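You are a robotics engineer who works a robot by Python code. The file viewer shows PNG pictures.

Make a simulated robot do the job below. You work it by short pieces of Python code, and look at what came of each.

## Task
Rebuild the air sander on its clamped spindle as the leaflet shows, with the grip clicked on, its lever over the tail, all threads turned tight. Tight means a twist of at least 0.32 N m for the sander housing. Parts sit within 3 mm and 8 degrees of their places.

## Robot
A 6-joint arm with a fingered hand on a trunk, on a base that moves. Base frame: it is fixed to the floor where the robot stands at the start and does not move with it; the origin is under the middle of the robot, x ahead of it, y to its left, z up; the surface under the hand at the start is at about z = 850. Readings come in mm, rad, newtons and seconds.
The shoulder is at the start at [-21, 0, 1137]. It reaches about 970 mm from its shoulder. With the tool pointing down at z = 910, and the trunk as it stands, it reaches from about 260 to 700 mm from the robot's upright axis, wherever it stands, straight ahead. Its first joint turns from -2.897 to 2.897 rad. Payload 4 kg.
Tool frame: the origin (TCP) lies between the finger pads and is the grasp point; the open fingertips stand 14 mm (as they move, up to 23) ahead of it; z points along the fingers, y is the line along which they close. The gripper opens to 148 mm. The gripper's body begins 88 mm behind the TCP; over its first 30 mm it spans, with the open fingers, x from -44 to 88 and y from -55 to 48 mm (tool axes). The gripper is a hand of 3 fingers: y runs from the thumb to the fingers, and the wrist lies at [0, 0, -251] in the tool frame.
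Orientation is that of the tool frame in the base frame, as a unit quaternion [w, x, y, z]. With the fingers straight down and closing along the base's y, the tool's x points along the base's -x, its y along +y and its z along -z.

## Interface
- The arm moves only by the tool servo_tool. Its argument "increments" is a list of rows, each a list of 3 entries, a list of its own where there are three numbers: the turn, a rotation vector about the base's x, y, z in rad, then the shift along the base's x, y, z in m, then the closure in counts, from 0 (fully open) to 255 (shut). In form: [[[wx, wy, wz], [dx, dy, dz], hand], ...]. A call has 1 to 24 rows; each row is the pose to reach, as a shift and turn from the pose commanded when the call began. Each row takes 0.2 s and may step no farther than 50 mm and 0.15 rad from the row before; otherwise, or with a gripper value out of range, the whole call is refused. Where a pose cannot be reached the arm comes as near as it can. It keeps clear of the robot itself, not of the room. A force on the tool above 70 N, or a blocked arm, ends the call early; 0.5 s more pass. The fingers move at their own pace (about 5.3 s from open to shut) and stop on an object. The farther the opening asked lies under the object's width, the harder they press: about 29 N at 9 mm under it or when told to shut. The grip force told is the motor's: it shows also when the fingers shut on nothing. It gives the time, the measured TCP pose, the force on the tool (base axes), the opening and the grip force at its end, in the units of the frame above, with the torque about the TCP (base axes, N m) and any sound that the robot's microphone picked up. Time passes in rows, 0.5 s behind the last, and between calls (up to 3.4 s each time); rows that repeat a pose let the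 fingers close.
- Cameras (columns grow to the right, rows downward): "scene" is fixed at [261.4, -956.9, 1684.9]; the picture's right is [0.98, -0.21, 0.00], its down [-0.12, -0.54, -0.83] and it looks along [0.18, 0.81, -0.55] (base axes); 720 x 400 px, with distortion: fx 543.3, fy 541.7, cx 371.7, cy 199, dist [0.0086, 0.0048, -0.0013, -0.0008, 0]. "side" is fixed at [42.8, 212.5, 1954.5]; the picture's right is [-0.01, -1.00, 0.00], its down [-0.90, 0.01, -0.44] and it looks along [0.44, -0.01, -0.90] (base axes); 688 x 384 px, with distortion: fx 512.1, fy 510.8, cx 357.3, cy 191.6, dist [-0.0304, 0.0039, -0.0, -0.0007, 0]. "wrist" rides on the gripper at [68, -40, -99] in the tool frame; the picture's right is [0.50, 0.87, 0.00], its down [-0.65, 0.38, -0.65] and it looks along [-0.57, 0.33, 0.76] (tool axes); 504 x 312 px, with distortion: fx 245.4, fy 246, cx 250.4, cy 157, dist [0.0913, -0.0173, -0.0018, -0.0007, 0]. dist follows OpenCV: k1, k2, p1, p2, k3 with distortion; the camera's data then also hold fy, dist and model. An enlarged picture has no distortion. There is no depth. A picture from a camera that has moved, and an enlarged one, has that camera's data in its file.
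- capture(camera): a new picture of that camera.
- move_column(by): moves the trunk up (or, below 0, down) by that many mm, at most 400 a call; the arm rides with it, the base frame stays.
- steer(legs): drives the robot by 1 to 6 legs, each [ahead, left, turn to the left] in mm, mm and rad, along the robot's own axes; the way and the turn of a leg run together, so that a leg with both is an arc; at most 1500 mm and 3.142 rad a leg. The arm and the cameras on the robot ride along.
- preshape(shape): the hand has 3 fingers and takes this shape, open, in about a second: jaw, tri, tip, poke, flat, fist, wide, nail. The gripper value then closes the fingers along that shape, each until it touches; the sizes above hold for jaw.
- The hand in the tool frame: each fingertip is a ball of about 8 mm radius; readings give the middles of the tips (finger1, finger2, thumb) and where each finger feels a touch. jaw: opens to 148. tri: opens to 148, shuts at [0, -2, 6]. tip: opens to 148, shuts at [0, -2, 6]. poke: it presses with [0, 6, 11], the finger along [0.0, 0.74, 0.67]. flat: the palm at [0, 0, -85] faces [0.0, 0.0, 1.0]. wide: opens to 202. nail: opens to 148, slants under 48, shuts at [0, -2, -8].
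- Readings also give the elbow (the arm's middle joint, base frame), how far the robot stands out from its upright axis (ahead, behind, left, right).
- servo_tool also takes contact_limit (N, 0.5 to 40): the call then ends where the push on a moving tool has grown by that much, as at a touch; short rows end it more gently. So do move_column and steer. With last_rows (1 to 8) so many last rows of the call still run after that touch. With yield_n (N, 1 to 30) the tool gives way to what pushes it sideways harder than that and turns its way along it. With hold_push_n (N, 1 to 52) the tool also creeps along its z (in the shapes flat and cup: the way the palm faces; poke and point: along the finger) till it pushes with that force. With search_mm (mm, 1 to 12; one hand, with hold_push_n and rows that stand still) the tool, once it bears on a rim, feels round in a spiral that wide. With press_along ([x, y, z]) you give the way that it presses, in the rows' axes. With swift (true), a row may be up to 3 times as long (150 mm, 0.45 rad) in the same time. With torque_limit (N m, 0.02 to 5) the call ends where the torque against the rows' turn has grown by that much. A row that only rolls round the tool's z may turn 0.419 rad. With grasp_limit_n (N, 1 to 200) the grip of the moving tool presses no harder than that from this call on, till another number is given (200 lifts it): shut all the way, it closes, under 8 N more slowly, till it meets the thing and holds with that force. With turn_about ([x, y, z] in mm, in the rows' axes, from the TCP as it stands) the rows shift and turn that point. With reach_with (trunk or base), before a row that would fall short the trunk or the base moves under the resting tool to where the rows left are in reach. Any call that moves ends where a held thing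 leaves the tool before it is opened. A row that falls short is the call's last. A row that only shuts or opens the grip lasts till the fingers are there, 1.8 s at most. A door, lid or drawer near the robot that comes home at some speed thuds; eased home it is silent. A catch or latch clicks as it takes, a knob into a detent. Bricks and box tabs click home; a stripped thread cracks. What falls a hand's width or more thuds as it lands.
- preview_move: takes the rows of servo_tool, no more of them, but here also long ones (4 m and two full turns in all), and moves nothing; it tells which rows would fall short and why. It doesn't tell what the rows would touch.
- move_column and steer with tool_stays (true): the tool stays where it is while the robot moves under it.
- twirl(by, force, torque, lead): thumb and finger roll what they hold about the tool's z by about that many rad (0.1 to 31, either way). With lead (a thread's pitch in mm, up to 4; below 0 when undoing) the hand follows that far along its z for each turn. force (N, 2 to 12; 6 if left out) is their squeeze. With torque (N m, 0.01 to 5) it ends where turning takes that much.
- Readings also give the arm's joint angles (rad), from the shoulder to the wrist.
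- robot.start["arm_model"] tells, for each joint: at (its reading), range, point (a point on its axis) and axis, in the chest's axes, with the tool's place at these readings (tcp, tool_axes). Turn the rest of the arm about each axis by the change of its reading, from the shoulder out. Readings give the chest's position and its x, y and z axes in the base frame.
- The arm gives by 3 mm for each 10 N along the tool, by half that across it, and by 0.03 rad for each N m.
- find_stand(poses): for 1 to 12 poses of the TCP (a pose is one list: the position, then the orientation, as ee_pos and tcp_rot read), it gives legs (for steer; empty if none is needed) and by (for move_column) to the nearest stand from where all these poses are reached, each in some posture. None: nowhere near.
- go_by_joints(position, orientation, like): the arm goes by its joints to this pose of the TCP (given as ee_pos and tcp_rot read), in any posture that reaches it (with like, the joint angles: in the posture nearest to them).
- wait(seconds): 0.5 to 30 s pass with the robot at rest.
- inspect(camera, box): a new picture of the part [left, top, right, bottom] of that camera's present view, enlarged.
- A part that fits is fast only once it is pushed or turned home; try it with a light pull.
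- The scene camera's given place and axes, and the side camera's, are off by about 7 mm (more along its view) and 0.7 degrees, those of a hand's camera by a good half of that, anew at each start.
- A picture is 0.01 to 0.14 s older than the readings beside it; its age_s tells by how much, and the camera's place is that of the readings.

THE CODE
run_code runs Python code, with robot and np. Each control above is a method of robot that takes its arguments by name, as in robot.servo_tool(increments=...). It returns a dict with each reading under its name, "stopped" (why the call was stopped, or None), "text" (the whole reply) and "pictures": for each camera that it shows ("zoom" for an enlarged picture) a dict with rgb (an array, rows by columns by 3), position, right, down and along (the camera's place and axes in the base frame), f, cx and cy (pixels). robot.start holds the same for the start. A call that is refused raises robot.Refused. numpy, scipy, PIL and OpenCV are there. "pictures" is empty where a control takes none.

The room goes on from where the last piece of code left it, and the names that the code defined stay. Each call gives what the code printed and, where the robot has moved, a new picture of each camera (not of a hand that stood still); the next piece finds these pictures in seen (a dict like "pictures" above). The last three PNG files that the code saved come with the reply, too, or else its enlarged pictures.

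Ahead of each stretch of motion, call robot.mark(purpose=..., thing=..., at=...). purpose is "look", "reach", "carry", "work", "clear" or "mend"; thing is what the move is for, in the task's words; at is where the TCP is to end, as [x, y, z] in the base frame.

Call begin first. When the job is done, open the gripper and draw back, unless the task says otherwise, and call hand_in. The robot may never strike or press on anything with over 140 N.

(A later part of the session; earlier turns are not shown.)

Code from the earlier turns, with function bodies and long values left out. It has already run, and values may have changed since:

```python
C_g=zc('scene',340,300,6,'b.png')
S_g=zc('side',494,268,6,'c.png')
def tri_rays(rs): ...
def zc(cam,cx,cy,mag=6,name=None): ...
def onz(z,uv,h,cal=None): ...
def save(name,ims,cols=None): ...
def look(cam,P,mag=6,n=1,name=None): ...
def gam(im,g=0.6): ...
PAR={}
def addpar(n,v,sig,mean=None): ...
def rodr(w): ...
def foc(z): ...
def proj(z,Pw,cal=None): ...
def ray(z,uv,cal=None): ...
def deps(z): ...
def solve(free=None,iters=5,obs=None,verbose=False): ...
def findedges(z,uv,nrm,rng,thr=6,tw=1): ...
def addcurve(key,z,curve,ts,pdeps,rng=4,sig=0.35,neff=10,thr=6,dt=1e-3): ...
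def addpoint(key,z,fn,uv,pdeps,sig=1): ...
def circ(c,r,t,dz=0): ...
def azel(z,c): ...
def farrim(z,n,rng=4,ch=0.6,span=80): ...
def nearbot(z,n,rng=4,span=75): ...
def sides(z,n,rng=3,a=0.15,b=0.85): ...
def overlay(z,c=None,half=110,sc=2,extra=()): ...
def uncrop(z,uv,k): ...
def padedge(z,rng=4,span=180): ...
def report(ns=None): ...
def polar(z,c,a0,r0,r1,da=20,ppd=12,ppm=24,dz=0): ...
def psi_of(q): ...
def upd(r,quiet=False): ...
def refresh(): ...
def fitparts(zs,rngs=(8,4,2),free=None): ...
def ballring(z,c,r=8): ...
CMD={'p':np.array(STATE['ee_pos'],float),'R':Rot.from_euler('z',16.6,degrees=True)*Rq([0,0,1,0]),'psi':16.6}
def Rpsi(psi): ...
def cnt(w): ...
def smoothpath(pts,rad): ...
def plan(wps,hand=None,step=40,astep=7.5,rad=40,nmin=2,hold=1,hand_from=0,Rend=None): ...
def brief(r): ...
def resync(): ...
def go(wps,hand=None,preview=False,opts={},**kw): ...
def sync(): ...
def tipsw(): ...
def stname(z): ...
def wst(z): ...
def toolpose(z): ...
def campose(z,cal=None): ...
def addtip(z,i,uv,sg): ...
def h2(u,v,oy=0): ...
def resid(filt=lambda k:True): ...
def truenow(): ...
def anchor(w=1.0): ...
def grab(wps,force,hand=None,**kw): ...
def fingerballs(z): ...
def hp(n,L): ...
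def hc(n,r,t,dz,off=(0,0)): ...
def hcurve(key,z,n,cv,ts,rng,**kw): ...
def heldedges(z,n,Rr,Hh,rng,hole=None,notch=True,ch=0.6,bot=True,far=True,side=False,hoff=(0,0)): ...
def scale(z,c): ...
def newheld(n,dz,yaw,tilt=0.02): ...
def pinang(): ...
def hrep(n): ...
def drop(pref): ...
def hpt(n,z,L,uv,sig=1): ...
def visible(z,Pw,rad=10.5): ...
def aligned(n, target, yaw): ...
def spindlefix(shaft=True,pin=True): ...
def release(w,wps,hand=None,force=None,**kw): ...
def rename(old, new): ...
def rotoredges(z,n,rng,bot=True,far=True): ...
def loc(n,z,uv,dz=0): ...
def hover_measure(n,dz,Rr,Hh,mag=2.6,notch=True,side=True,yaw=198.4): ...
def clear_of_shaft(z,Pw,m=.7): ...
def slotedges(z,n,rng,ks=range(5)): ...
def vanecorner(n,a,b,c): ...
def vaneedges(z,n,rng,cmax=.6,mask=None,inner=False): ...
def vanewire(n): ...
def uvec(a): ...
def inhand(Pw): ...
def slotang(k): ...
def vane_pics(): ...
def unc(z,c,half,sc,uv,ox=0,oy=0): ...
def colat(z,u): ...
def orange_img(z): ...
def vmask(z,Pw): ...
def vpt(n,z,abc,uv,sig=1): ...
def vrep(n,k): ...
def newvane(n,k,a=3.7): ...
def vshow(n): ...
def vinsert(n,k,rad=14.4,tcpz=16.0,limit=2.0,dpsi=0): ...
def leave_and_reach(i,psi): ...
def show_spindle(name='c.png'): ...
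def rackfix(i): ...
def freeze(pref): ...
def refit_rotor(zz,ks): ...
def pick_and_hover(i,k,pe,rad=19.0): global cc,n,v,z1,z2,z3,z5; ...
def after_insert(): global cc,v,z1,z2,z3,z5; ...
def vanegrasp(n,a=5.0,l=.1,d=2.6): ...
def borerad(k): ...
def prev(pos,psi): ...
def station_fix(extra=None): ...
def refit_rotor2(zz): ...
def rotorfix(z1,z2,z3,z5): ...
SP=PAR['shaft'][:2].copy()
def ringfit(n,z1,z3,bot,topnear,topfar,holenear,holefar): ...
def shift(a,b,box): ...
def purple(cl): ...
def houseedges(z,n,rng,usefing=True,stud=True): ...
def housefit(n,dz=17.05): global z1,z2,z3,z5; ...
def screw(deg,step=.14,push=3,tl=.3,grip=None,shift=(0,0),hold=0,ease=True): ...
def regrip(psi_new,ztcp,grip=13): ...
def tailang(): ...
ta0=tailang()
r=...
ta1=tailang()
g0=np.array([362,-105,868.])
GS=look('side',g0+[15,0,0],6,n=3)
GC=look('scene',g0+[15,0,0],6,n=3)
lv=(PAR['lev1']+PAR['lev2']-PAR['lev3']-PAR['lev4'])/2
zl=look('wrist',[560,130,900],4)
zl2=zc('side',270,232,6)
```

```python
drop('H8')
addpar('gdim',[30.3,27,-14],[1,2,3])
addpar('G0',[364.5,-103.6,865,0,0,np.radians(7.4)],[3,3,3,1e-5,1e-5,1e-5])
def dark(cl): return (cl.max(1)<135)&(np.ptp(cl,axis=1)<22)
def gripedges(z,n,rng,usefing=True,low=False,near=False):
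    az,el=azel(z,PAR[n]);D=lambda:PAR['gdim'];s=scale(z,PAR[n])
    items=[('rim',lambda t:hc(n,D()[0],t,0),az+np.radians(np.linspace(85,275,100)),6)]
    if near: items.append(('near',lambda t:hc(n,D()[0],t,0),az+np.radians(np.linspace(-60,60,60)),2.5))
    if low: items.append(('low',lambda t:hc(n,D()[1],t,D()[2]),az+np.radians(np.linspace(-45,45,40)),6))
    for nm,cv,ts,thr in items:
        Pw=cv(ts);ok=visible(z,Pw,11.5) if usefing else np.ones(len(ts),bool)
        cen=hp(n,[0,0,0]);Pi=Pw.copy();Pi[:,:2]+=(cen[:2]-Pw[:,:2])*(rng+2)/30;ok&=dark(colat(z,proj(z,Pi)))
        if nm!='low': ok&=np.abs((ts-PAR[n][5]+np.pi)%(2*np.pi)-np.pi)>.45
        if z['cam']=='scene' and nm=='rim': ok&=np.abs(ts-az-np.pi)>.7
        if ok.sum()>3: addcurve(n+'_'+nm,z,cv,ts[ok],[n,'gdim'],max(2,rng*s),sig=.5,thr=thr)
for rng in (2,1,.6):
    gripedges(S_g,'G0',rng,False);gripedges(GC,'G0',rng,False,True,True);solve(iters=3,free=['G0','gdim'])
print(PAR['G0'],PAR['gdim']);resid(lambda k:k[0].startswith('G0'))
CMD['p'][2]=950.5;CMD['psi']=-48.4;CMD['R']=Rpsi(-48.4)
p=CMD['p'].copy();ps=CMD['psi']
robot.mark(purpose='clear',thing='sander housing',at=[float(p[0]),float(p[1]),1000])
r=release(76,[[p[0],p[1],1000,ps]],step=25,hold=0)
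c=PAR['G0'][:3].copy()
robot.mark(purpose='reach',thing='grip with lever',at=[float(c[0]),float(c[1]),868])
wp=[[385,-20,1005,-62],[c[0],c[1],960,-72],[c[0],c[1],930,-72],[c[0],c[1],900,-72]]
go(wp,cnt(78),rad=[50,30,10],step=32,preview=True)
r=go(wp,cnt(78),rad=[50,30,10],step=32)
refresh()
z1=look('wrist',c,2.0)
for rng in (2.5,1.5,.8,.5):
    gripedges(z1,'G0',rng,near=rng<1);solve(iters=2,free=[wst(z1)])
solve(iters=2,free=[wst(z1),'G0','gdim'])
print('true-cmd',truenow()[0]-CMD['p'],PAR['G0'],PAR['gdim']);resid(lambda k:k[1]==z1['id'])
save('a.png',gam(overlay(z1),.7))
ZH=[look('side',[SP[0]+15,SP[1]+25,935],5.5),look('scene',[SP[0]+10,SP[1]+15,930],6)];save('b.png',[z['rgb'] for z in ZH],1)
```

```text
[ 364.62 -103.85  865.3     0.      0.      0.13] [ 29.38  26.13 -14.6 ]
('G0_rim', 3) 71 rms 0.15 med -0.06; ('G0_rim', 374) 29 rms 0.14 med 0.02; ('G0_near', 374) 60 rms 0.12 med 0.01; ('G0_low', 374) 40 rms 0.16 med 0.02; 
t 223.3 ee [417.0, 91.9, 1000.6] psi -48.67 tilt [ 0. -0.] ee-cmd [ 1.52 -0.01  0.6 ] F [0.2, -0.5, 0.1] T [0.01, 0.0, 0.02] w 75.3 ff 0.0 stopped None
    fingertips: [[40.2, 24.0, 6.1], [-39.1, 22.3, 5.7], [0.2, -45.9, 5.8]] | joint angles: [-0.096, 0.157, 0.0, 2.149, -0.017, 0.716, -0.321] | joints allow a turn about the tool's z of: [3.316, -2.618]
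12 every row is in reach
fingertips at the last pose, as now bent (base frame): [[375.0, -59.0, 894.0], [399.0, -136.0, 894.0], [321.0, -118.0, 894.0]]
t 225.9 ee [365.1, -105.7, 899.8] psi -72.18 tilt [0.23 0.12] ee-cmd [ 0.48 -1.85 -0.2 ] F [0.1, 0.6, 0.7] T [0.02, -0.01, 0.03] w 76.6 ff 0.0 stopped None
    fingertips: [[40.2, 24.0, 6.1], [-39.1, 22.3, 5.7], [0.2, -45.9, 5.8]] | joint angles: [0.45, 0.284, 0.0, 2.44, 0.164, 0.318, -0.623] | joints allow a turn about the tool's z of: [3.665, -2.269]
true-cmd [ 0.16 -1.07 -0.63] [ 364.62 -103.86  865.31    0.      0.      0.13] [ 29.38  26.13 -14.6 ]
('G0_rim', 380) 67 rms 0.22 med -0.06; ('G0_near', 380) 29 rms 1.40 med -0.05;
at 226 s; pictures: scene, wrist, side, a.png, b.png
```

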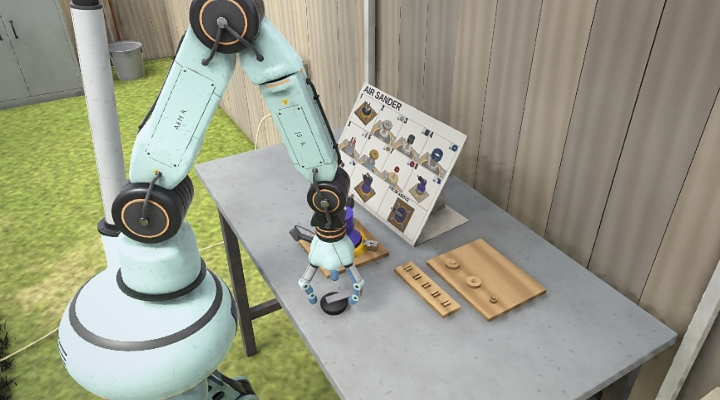

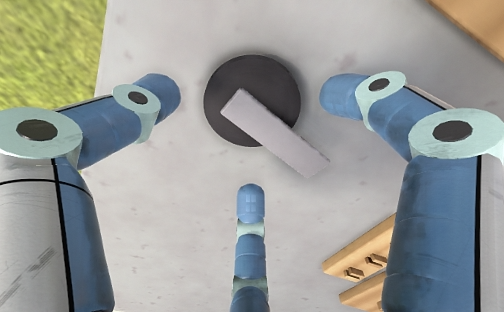

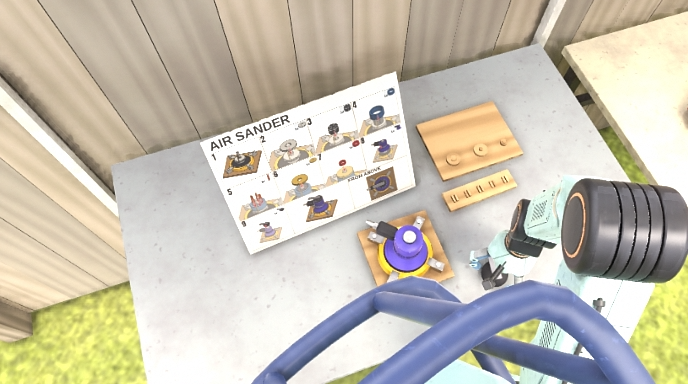

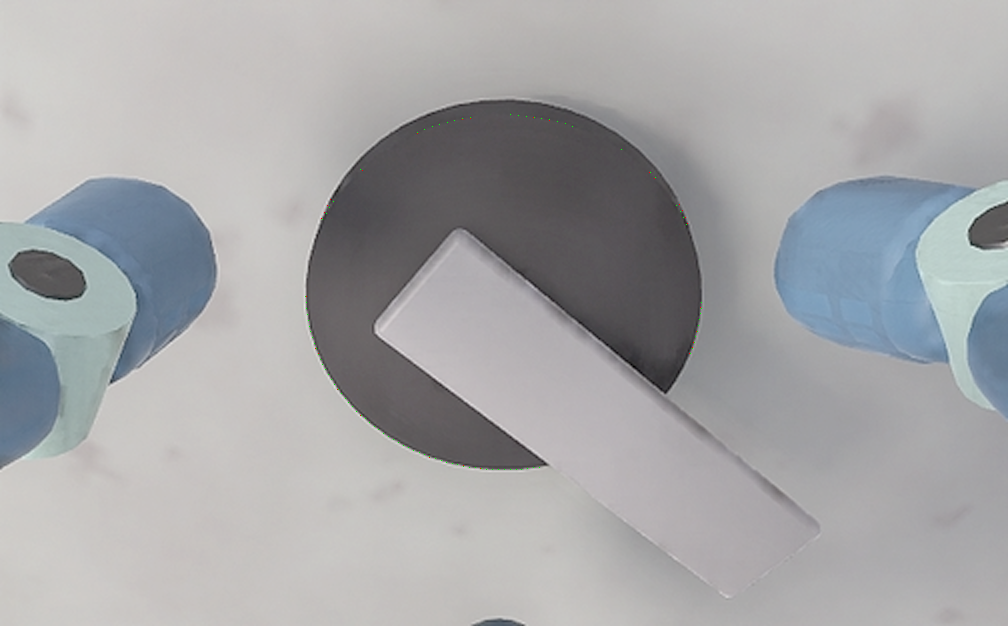

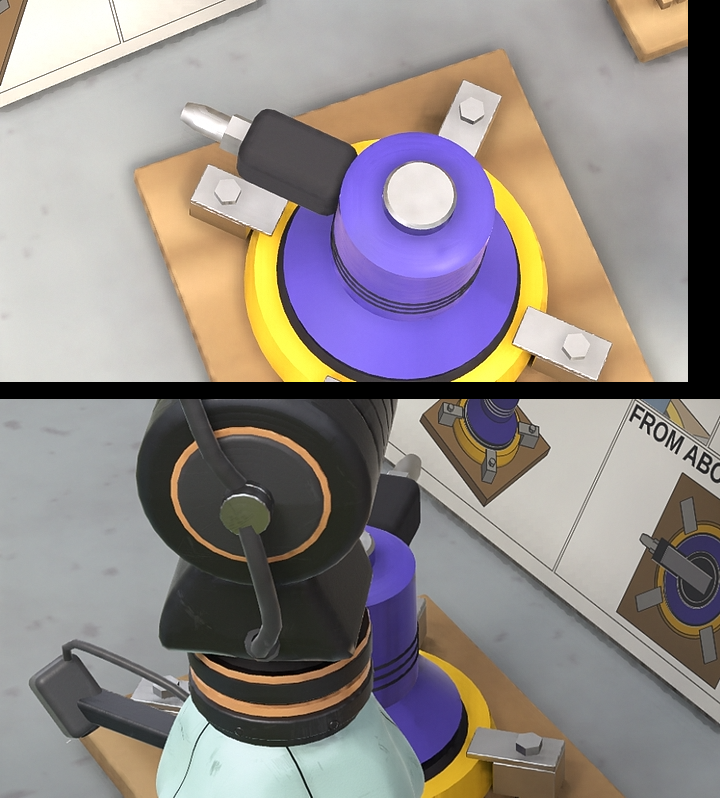

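```python
addpar('HF',[SP[0],SP[1],969.5,0,0,0],[1,1,.3,.002,.002,1e-5])
for rng in (1.5,.8,.5):
    houseedges(ZH[0],'HF',rng,False);solve(iters=2,free=['HF'])
tt_=onz(ZH[0],(183,111),PAR['HF'][2]-25.2)-PAR['HF'][:3];TA=np.degrees(np.arctan2(tt_[1],tt_[0]));print(PAR['HF'],tt_,np.hypot(*tt_[:2]),TA)
LEV=[rodr([0,0,-PAR['G0'][5]])@(PAR['lev%d'%i]-PAR['G0'][:3]) for i in (1,2,3,4)];print(LEV)
print([loc('G0',z1,h2(*uv),dz) for uv,dz in (((821,532),15.5),((729,599),15.5),((374,328),8.9),((459,230),8.9))])
assert 55<TA<68
anchor(.8);c=PAR['G0'][:3].copy()
r=grab([[c[0],c[1],869.3,-72]],20,cnt(69),step=12)
assert r['grip_width']>48 and r['finger_force']>12
robot.mark(purpose='carry',thing='grip onto the sander housing, lever over the tail',at=[float(SP[0]),float(SP[1]),978])
p=CMD['p'].copy();pe=-72+TA-7.4
r=go([[p[0],p[1],950,-72],[380,-40,1030,-50],[SP[0],SP[1],1025,pe],[SP[0],SP[1],996,pe]],rad=[40,50,22],step=30)
refresh()
n='G1';newheld(n,-4,TA,.03)
z1=zc('wrist',252,150,1.5);z2=zc('wrist',252,45,2.4);z3=look('scene',[SP[0],SP[1],955],6);z5=look('side',[SP[0]+10,SP[1]+20,960],6)
for rng in (2.5,1.5,.8,.5):
    padedge(z2,max(2,rng*3),120);solve(iters=2,free=[wst(z1)])
for rng in (3,2,1,.5):
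    gripedges(z1,n,rng,near=False);solve(iters=2,free=[n])
for rng in (1.5,1,.6):
    gripedges(z3,n,rng,low=True,near=True);gripedges(z1,n,.5,near=True);solve(iters=2,free=[n,wst(z1)])
hrep(n);resid(lambda k:k[0].startswith(n) or k[1]==z2['id'])
save('a.png',[gam(overlay(z1),.7),overlay(z2)],1);save('b.png',[gam(overlay(z3,np.array([SP[0],SP[1],970]),120,3),.7),overlay(z5,np.array([SP[0]+15,SP[1]+30,960]),120,3)])
```

```text
[415.36  91.89 969.65   0.     0.     0.  ] [ 45.31  87.91 -25.2 ] 98.90053058931132 62.73388945173749
[array([56.5 ,  9.51, 15.48]), array([57.08, -9.75, 15.47]), array([-15.66,  -9.99,   8.87]), array([-15.69,   9.78,   8.87])]
[array([56.93,  9.92, 15.5 ]), array([57.4 , -9.34, 15.5 ]), array([-15.62,  -9.63,   8.9 ]), array([-15.71,   9.59,   8.9 ])]
t 228.3 ee [365.5, -104.0, 869.3] psi -72.18 tilt [0.23 0.12] ee-cmd [ 0.88 -0.14  0.  ] F [-0.1, -0.8, -0.3] T [0.04, 0.02, -0.01] w 54.2 ff 19.9 stopped None
    mean force: [0.0, -0.03, 0.04] | fingertips: [[29.5, 17.4, 5.1], [-29.4, 16.9, 5.4], [0.4, -33.0, 4.2]] | touch: [[25.1, 15.1, 4.4], [-24.9, 15.4, 4.4], [-0.4, -28.1, 4.8]] | joint angles: [0.442, 0.375, 0.0, 2.44, 0.225, 0.225, -0.679] | joints allow a turn about the tool's z of: [3.665, -2.269]
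t 231.5 ee [416.7, 92.3, 996.0] psi -17.38 tilt [0.17 0.32] ee-cmd [1.22 0.39 0.  ] F [-0.3, 0.8, -0.3] T [-0.01, 0.03, -0.01] w 54.3 ff 19.6 stopped None
    fingertips: [[29.5, 17.4, 5.1], [-29.4, 16.9, 5.4], [0.4, -33.0, 4.2]] | touch: [[25.1, 14.7, 5.1], [-23.8, 14.1, 5.0], [0.3, -28.1, 5.5]] | joint angles: [-0.101, 0.168, 0.0, 2.147, -0.021, 0.712, -0.862] | joints allow a turn about the tool's z of: [3.84, -2.094]
G1 centre [415.98  92.8  992.02] tilt(rotvec deg) [ 0.4 -0. ] yaw 62.73 sd [0.12 0.55 0.39] [0.28 0.25 5.73] 
  rel TCP [ 0.44  0.43 -4.21] rel shaft [ 0.49  0.9  41.56] pin ang 198.41 true TCP [415.54  92.38 996.23] true-cmd [0.05 0.47 0.23] tool tilt [-0.32  0.15 -0.71]
('G1_rim', 386) 47 rms 0.50 med -0.11; ('G1_rim', 388) 4 rms 0.77 med 0.57; ('G1_near', 388) 33 rms 0.60 med -0.26; ('G1_low', 388) 21 rms 0.59 med 0.29; ('G1_near', 386) 36 rms 0.22 med -0.04;
at 232 s; pictures: scene, wrist, side, a.png, b.png
```

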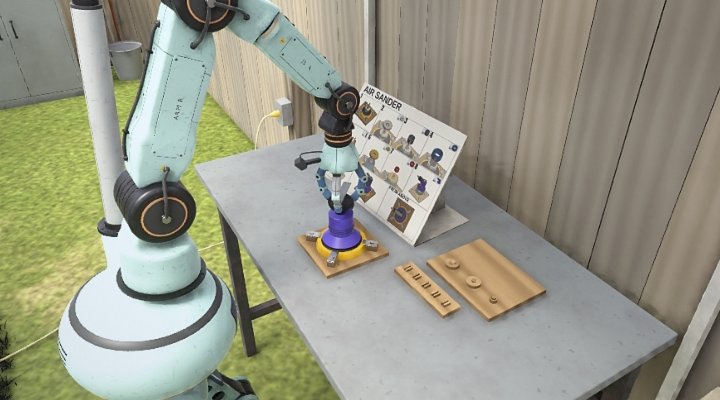

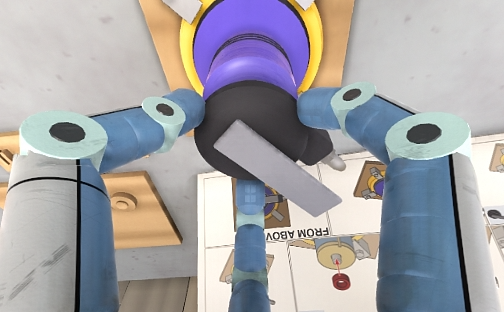

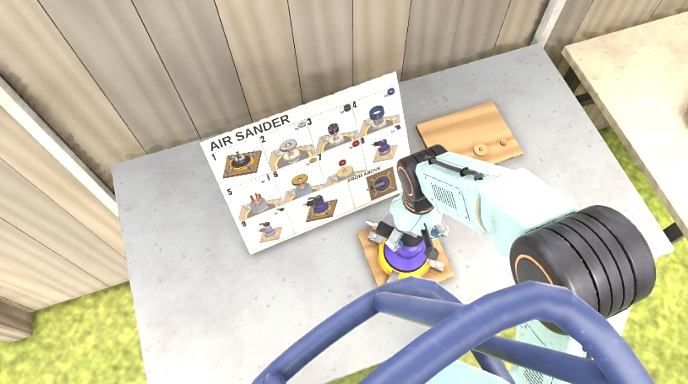

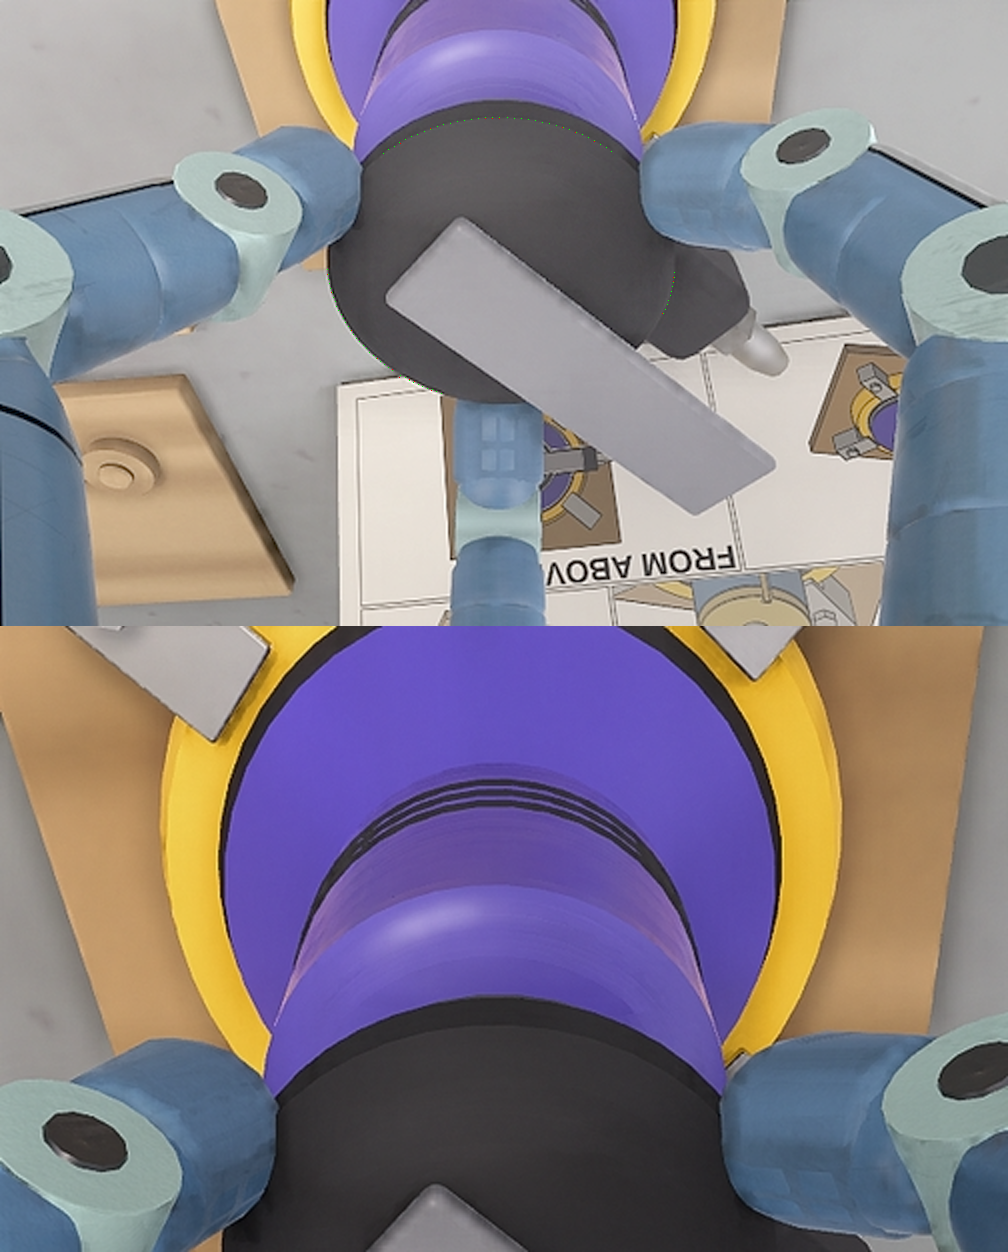

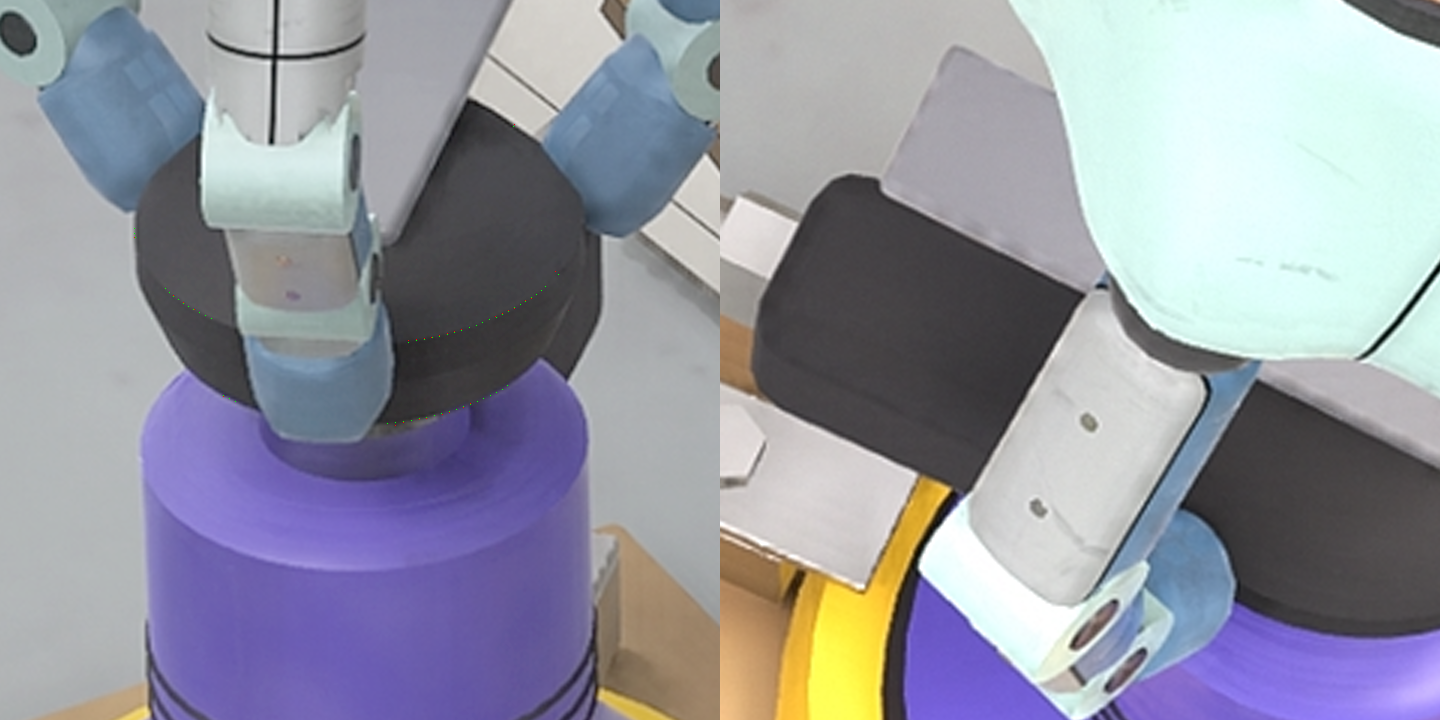

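```python
def hfix(z2):
    az=azel(z2,PAR['pad'])[0];ts=az+np.radians(np.linspace(-100,100,120))
    for rng in (6,3,2):
        addcurve('pad',z2,lambda t:circ(PAR['pad'],PAR['pad'][3],t),ts,['pad'],rng,neff=15)
        solve(iters=2,free=[wst(z2),n])
    addcurve('HF_skirt',z2,lambda t:hc('HF',PAR['hdim'][3],t,PAR['hdim'][4]),az+np.radians(np.linspace(-65,65,80)),['HF'],2,sig=.5)
hfix(z2)
for L,uv in zip([(57,9.7,15.5),(57,-9.7,15.5),(-15.66,-9.7,8.9),(-15.66,9.7,8.9)],[(777,466),(697,516),(385,299),(460,218)]): hpt(n,z1,L,h2(*uv),1.5)
for L,uv in zip([(57,9.7,15.5),(57,-9.7,15.5)],[(882,185),(955,46)]): hpt(n,z5,L,unc(z5,np.array([SP[0]+15,SP[1]+30,960]),120,3,uv,720),1.0)
solve(iters=3,free=[wst(z2),n]);hrep(n);resid(lambda k:k[0].startswith(n) or k[1]==z2['id'])
tp=onz(z1,h2(773,364),PAR['HF'][2]-25.2)-PAR['HF'][:3];print('tail',np.degrees(np.arctan2(tp[1],tp[0])),np.hypot(*tp[:2]))
mid=hp(n,[0,0,-10])-PAR[n][:3]
q=aligned(n,[PAR['HF'][0]-mid[0],PAR['HF'][1]-mid[1],PAR['HF'][2]-12+14.3],TA);print(q,CMD['p'])
assert np.linalg.norm(q[:2]-CMD['p'][:2])<2 and abs(q[3]-CMD['psi'])<2
r=go([[q[0],q[1],CMD['p'][2]-3,q[3]],[q[0],q[1],q[2]-1,q[3]]],step=3,rad=1,opts=dict(contact_limit=6),hold=1)
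refresh()
z3=look('scene',[SP[0],SP[1],955],6);save('b.png',gam(overlay(z3,np.array([SP[0],SP[1],965]),120,3),.7))
```

```text
G1 centre [415.96  92.91 991.96] tilt(rotvec deg) [0.46 0.05] yaw 62.84 sd [0.09 0.15 0.14] [0.24 0.24 0.27] 
  rel TCP [ 0.38  0.41 -4.13] rel shaft [ 0.48  1.   41.5 ] pin ang 198.41 true TCP [415.58  92.5  996.09] true-cmd [0.1  0.59 0.09] tool tilt [-0.26  0.13 -0.71]
('G1_rim', 386) 47 rms 0.52 med -0.20; ('G1_rim', 388) 4 rms 0.75 med 0.44; ('G1_near', 388) 33 rms 0.63 med -0.31; ('G1_low', 388) 21 rms 0.59 med 0.28; ('G1_near', 386) 36 rms 0.24 med -0.10; ('pad', 387) 80 rms 0.43 med -0.13; ('HF_skirt', 387) 50 rms 0.69 med 0.39; ('G1_pt(57, 9.7, 15.5)', 386) 2 rms 0.40 med 0.26; ('G1_pt(57, -9.7, 15.5)', 386) 2 rms 0.49 med -0.42; ('G1_pt(-15.66, -9.7, 8.9)', 386) 2 rms 0.17 med 0.03; ('G1_pt(-15.66, 9.7, 8.9)', 386) 2 rms 0.52 med 0.12; ('G1_pt(57, 9.7, 15.5)', 389) 2 rms 0.62 med -0.53; ('G1_pt(57, -9.7, 15.5)', 389) 2 rms 1.25 med -1.25; 
tail 62.166465547850486 97.85179879575422
[414.89  90.81 975.99 -16.77] [415.48  91.91 996.  ]
t 234.0 ee [414.3, 91.9, 979.7] psi -17.38 tilt [0.15 0.21] ee-cmd [0. 0. 0.] F [-0.8, -0.3, 1.2] T [0.0, -0.05, 0.03] w 54.3 ff 20.0 stopped stopped in row 10: the force on the tool changed by as much as was asked; the commanded pose now lies on the row's line, as far along as the tool got
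    fingertips: [[28.5, 18.3, 4.8], [-29.4, 16.9, 5.4], [0.4, -33.0, 4.2]] | touch: [[25.9, 16.7, 4.7], [-25.5, 14.9, 4.8], [-0.1, -27.4, 4.8]] | joint angles: [-0.098, 0.199, 0.0, 2.164, -0.023, 0.661, -0.862] | joints allow a turn about the tool's z of: [3.84, -2.094] | heard: snap | stopped in row 10: the force on the tool changed by as much as was asked; the commanded pose now lies on the row's line, as far along as the tool got
at 234 s; pictures: scene, wrist, side, b.png
```

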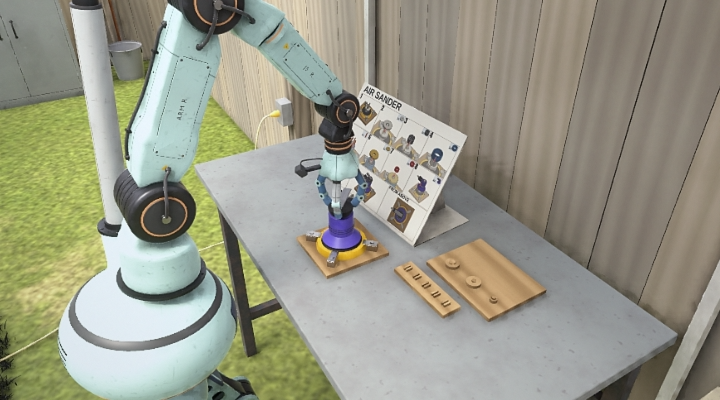

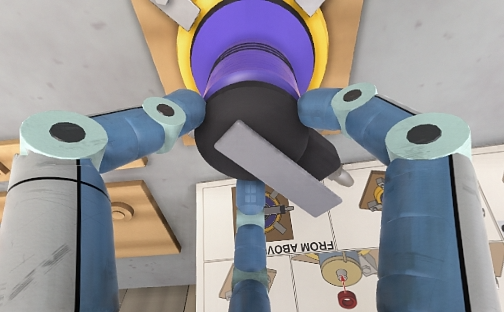

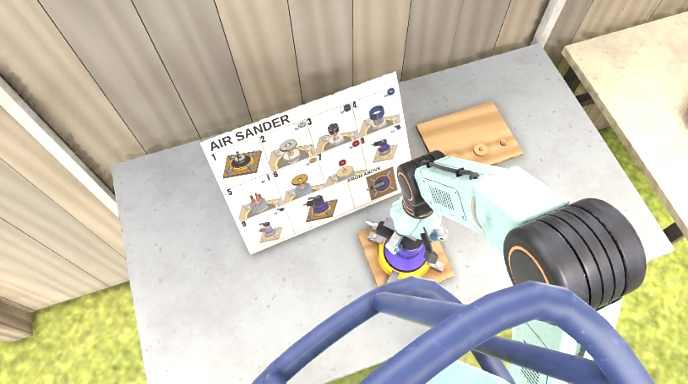

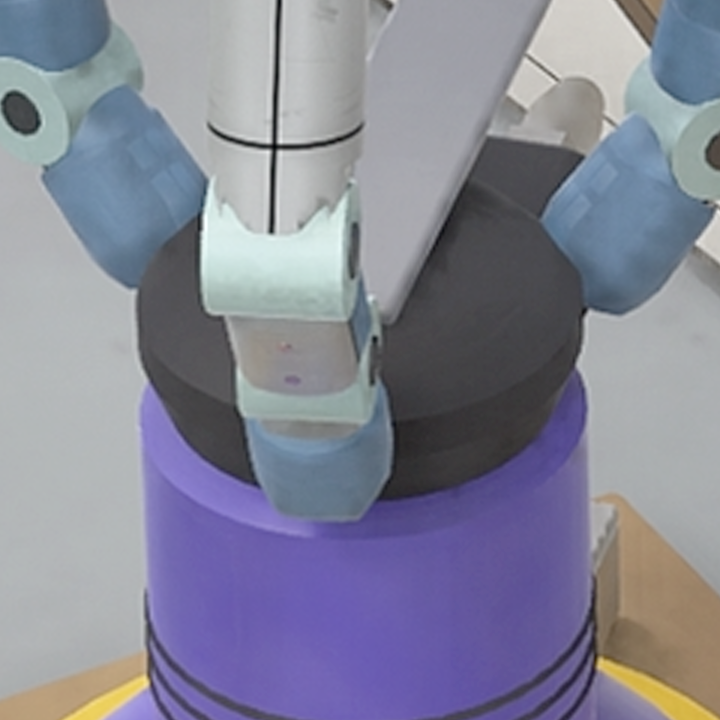

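```python
robot.mark(purpose='work',thing='grip: press home and check with a light pull',at=[float(x) for x in CMD['p']])
p=CMD['p'].copy();ps=CMD['psi'];TL=(CMD['R']*Rpsi(ps).inv()).as_rotvec()
r=go([[p[0],p[1],p[2]-4.5,ps]],step=1.8,hold=2,Rend=TL)
za=look('scene',[SP[0],SP[1],955],6)
r=go([[p[0],p[1],p[2]+2.2,ps]],step=2.5,hold=2,Rend=TL)
zb=look('scene',[SP[0],SP[1],955],6)
save('b.png',[gam(overlay(z,np.array([SP[0],SP[1],965]),120,3),.7) for z in (za,zb)])
```

```text
t 235.5 ee [414.4, 91.7, 977.9] psi -17.38 tilt [0.03 0.23] ee-cmd [ 0.1 -0.2  2.7] F [-1.1, -0.4, 10.5] T [-0.04, -0.03, 0.03] w 54.0 ff 19.8 stopped None
    mean force: [-1.13, 0.08, 11.07] | fingertips: [[28.5, 18.3, 4.8], [-29.4, 16.9, 5.4], [0.4, -33.0, 4.2]] | touch: [[25.0, 16.1, 5.7], [-25.4, 14.9, 5.0], [-0.3, -27.5, 5.1]] | joint angles: [-0.098, 0.201, 0.0, 2.166, -0.023, 0.658, -0.862] | joints allow a turn about the tool's z of: [3.84, -2.094]
t 237.0 ee [414.8, 91.2, 980.9] psi -17.61 tilt [0.15 0.21] ee-cmd [ 0.5 -0.7 -1. ] F [0.9, 0.4, -5.6] T [-0.01, -0.02, -0.08] w 54.0 ff 20.3 stopped None
    mean force: [-0.03, -0.15, -5.68] | fingertips: [[30.5, 17.1, 5.6], [-29.4, 16.9, 5.4], [0.4, -33.0, 4.2]] | touch: [[24.8, 15.6, 5.1], [-24.8, 15.2, 5.5], [-0.1, -28.2, 5.2]] | joint angles: [-0.098, 0.197, 0.0, 2.164, -0.023, 0.663, -0.862] | joints allow a turn about the tool's z of: [3.84, -2.094]
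at 237 s; pictures: scene, wrist, side, b.png
```

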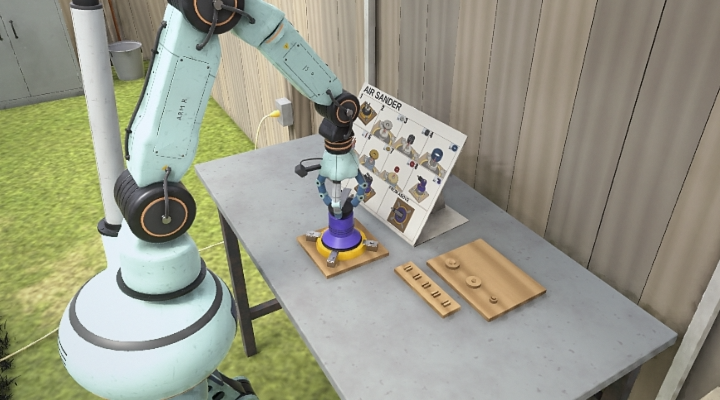

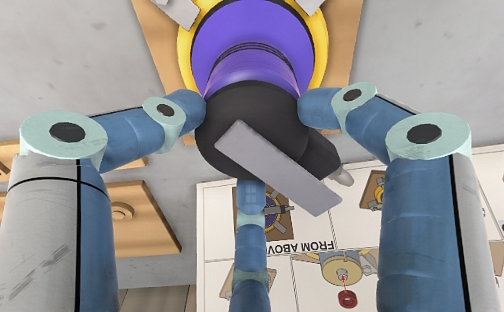

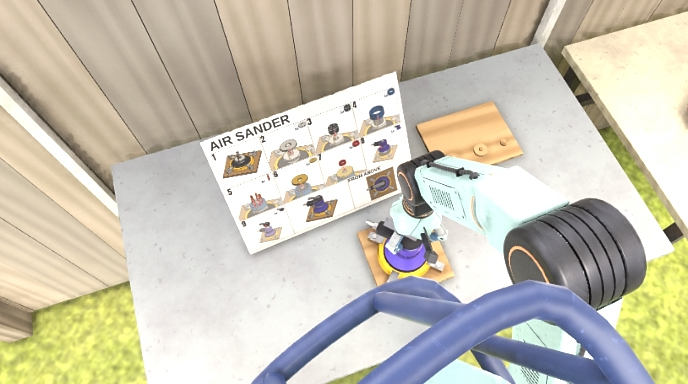

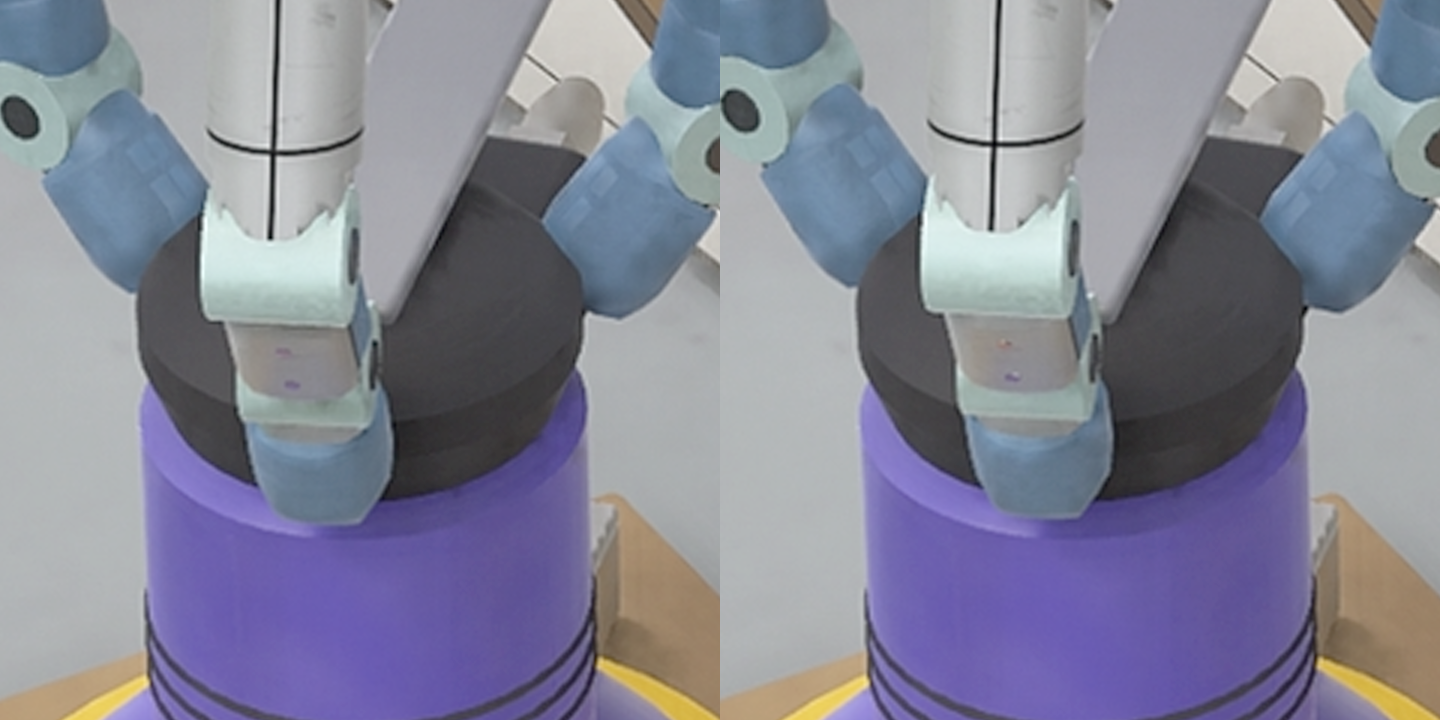

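```python
p=CMD['p'].copy();ps=CMD['psi']
robot.mark(purpose='clear',thing='air sander',at=[440,-60,1140])
r=release(76,[[p[0],p[1],1080,ps],[440,-60,1140,ps]],hand=0,hand_from=3,step=32,rad=50)
refresh();drop('G1')
ZH=[look('side',[SP[0]+15,SP[1]+25,945],5.5,n=2),look('scene',[SP[0]+10,SP[1]+15,935],5.5,n=2)]
addpar('GF',[SP[0],SP[1],975.3,0,0,np.radians(TA)],[2,2,2,.03,.03,.1])
for rng in (2,1,.6):
    gripedges(ZH[1],'GF',rng,False,True,True);gripedges(ZH[0],'GF',rng,False);solve(iters=3,free=['GF'])
print(PAR['GF'][:3]-PAR['HF'][:3],np.degrees(PAR['GF'][3:]))
s_=np.linspace(0,1,40)[:,None];C4=np.array([(57,9.7,15.5),(57,-9.7,15.5),(-15.66,-9.7,8.9),(-15.66,9.7,8.9)])
E=[hp('GF',np.concatenate([C4[i]+(C4[(i+1)%4]-C4[i])*s_ for i in range(4)])),PAR['HF'][:3]+[0,0,-25.2]+uvec(TA)*(70+29*s_)]
save('a.png',[overlay(z,extra=E) for z in ZH],1)
```

```text
t 240.9 ee [442.8, -61.6, 1139.5] psi -17.25 tilt [ 0. -0.] ee-cmd [ 2.8 -1.6 -0.5] F [0.0, -0.2, -0.4] T [0.03, 0.0, -0.01] w 146.7 ff 0.1 stopped None
    fingertips: [[71.5, 40.7, 5.4], [-71.8, 41.2, 5.5], [0.4, -82.6, 4.9]] | joint angles: [0.33, -0.045, 0.0, 1.955, 0.044, 1.119, -1.326] | joints allow a turn about the tool's z of: [4.189, -1.571]
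[0.13 0.04 5.75] [ 0.29 -0.04 62.73]
at 241 s; pictures: scene, wrist, side, a.png
```

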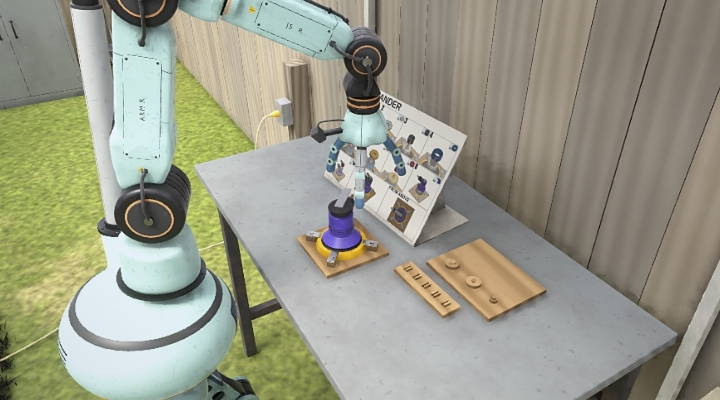

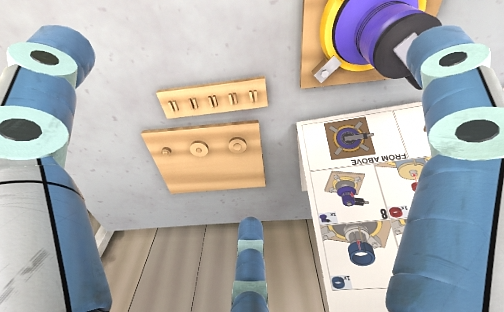

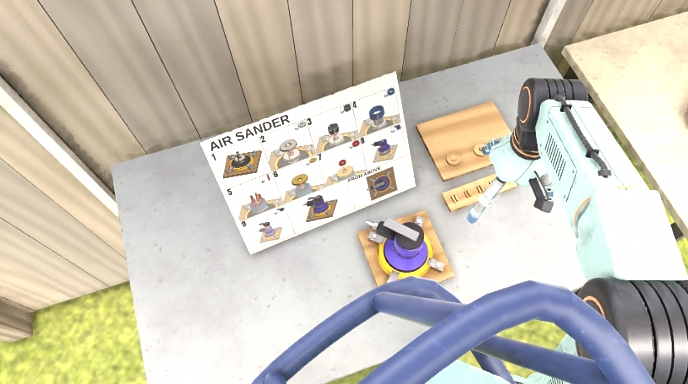

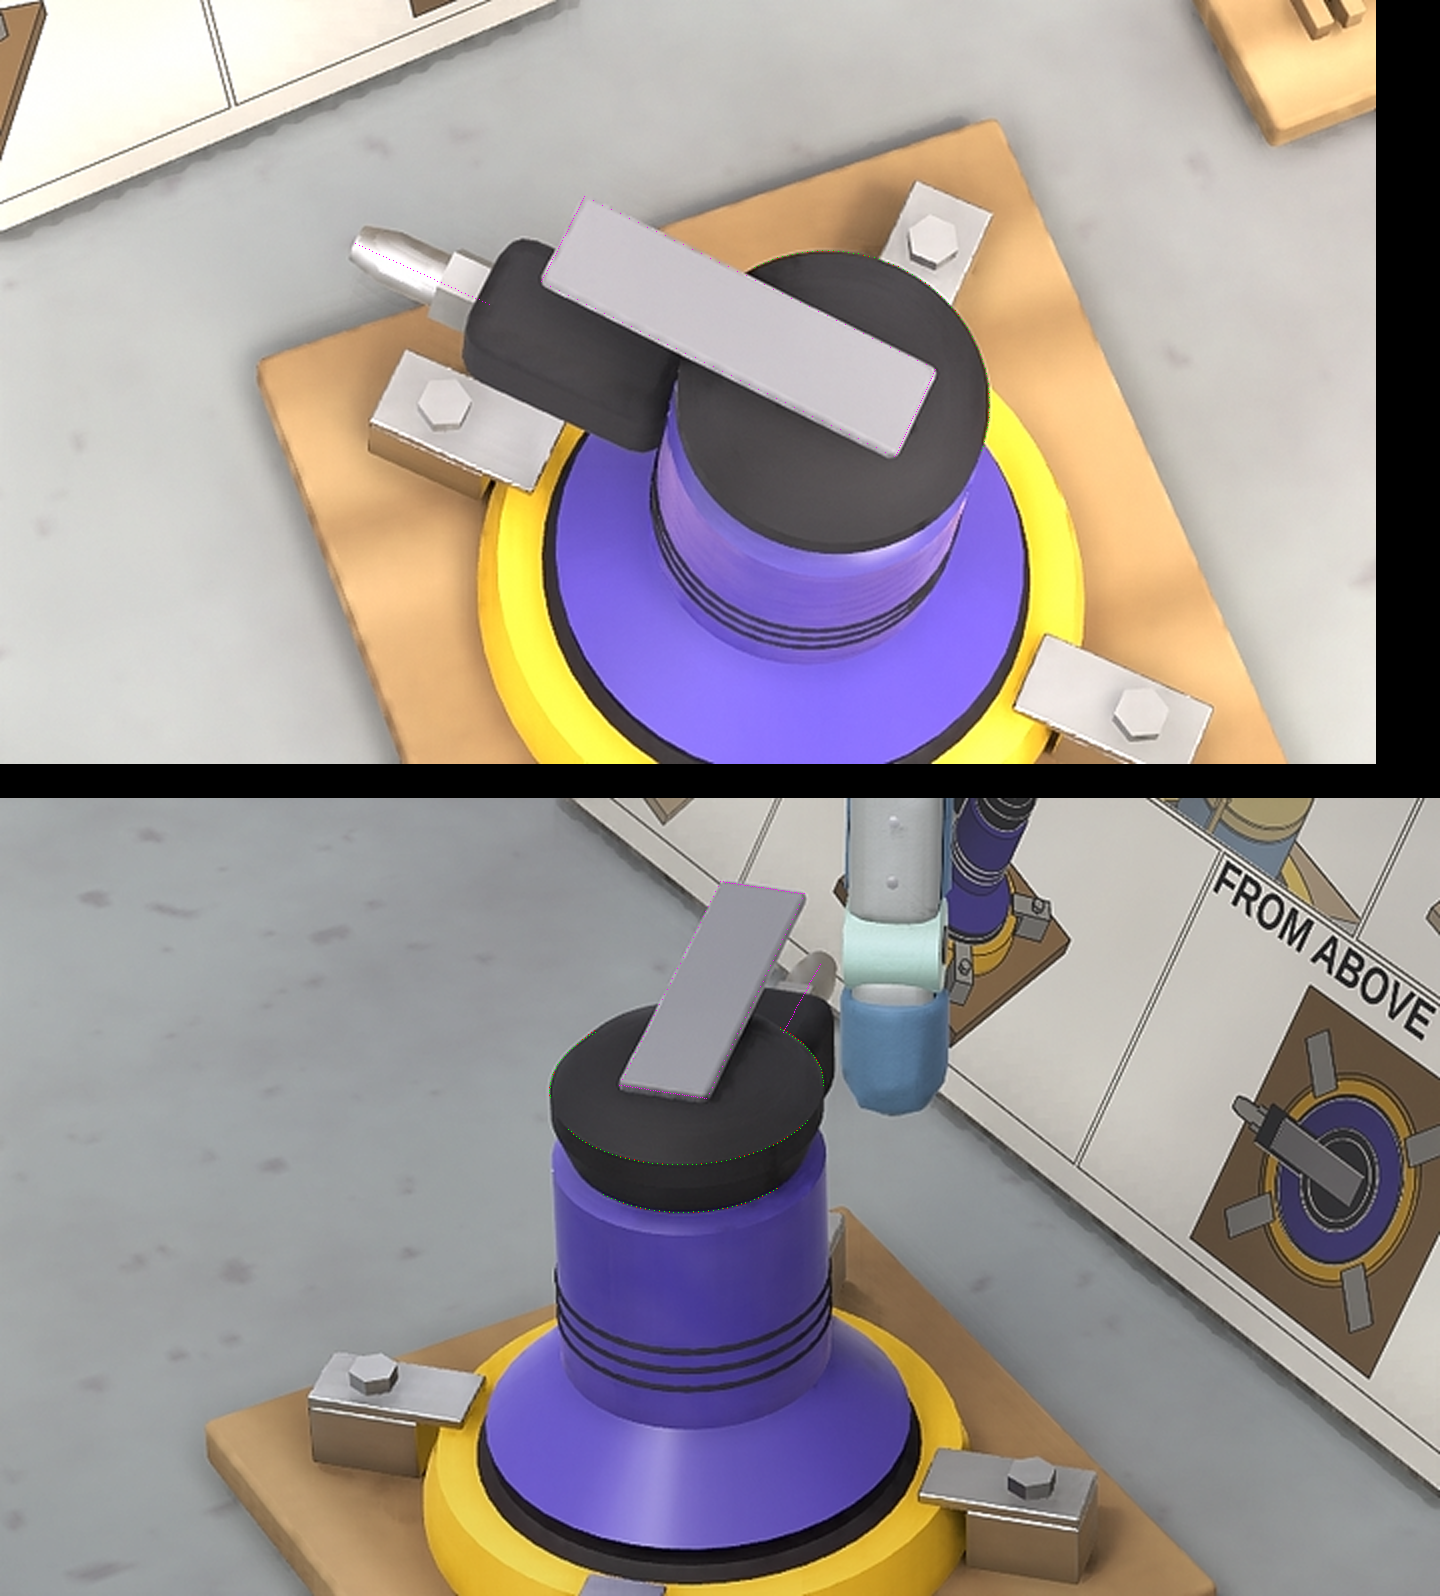

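Request:
hand_in()

```text
Handed in.
```

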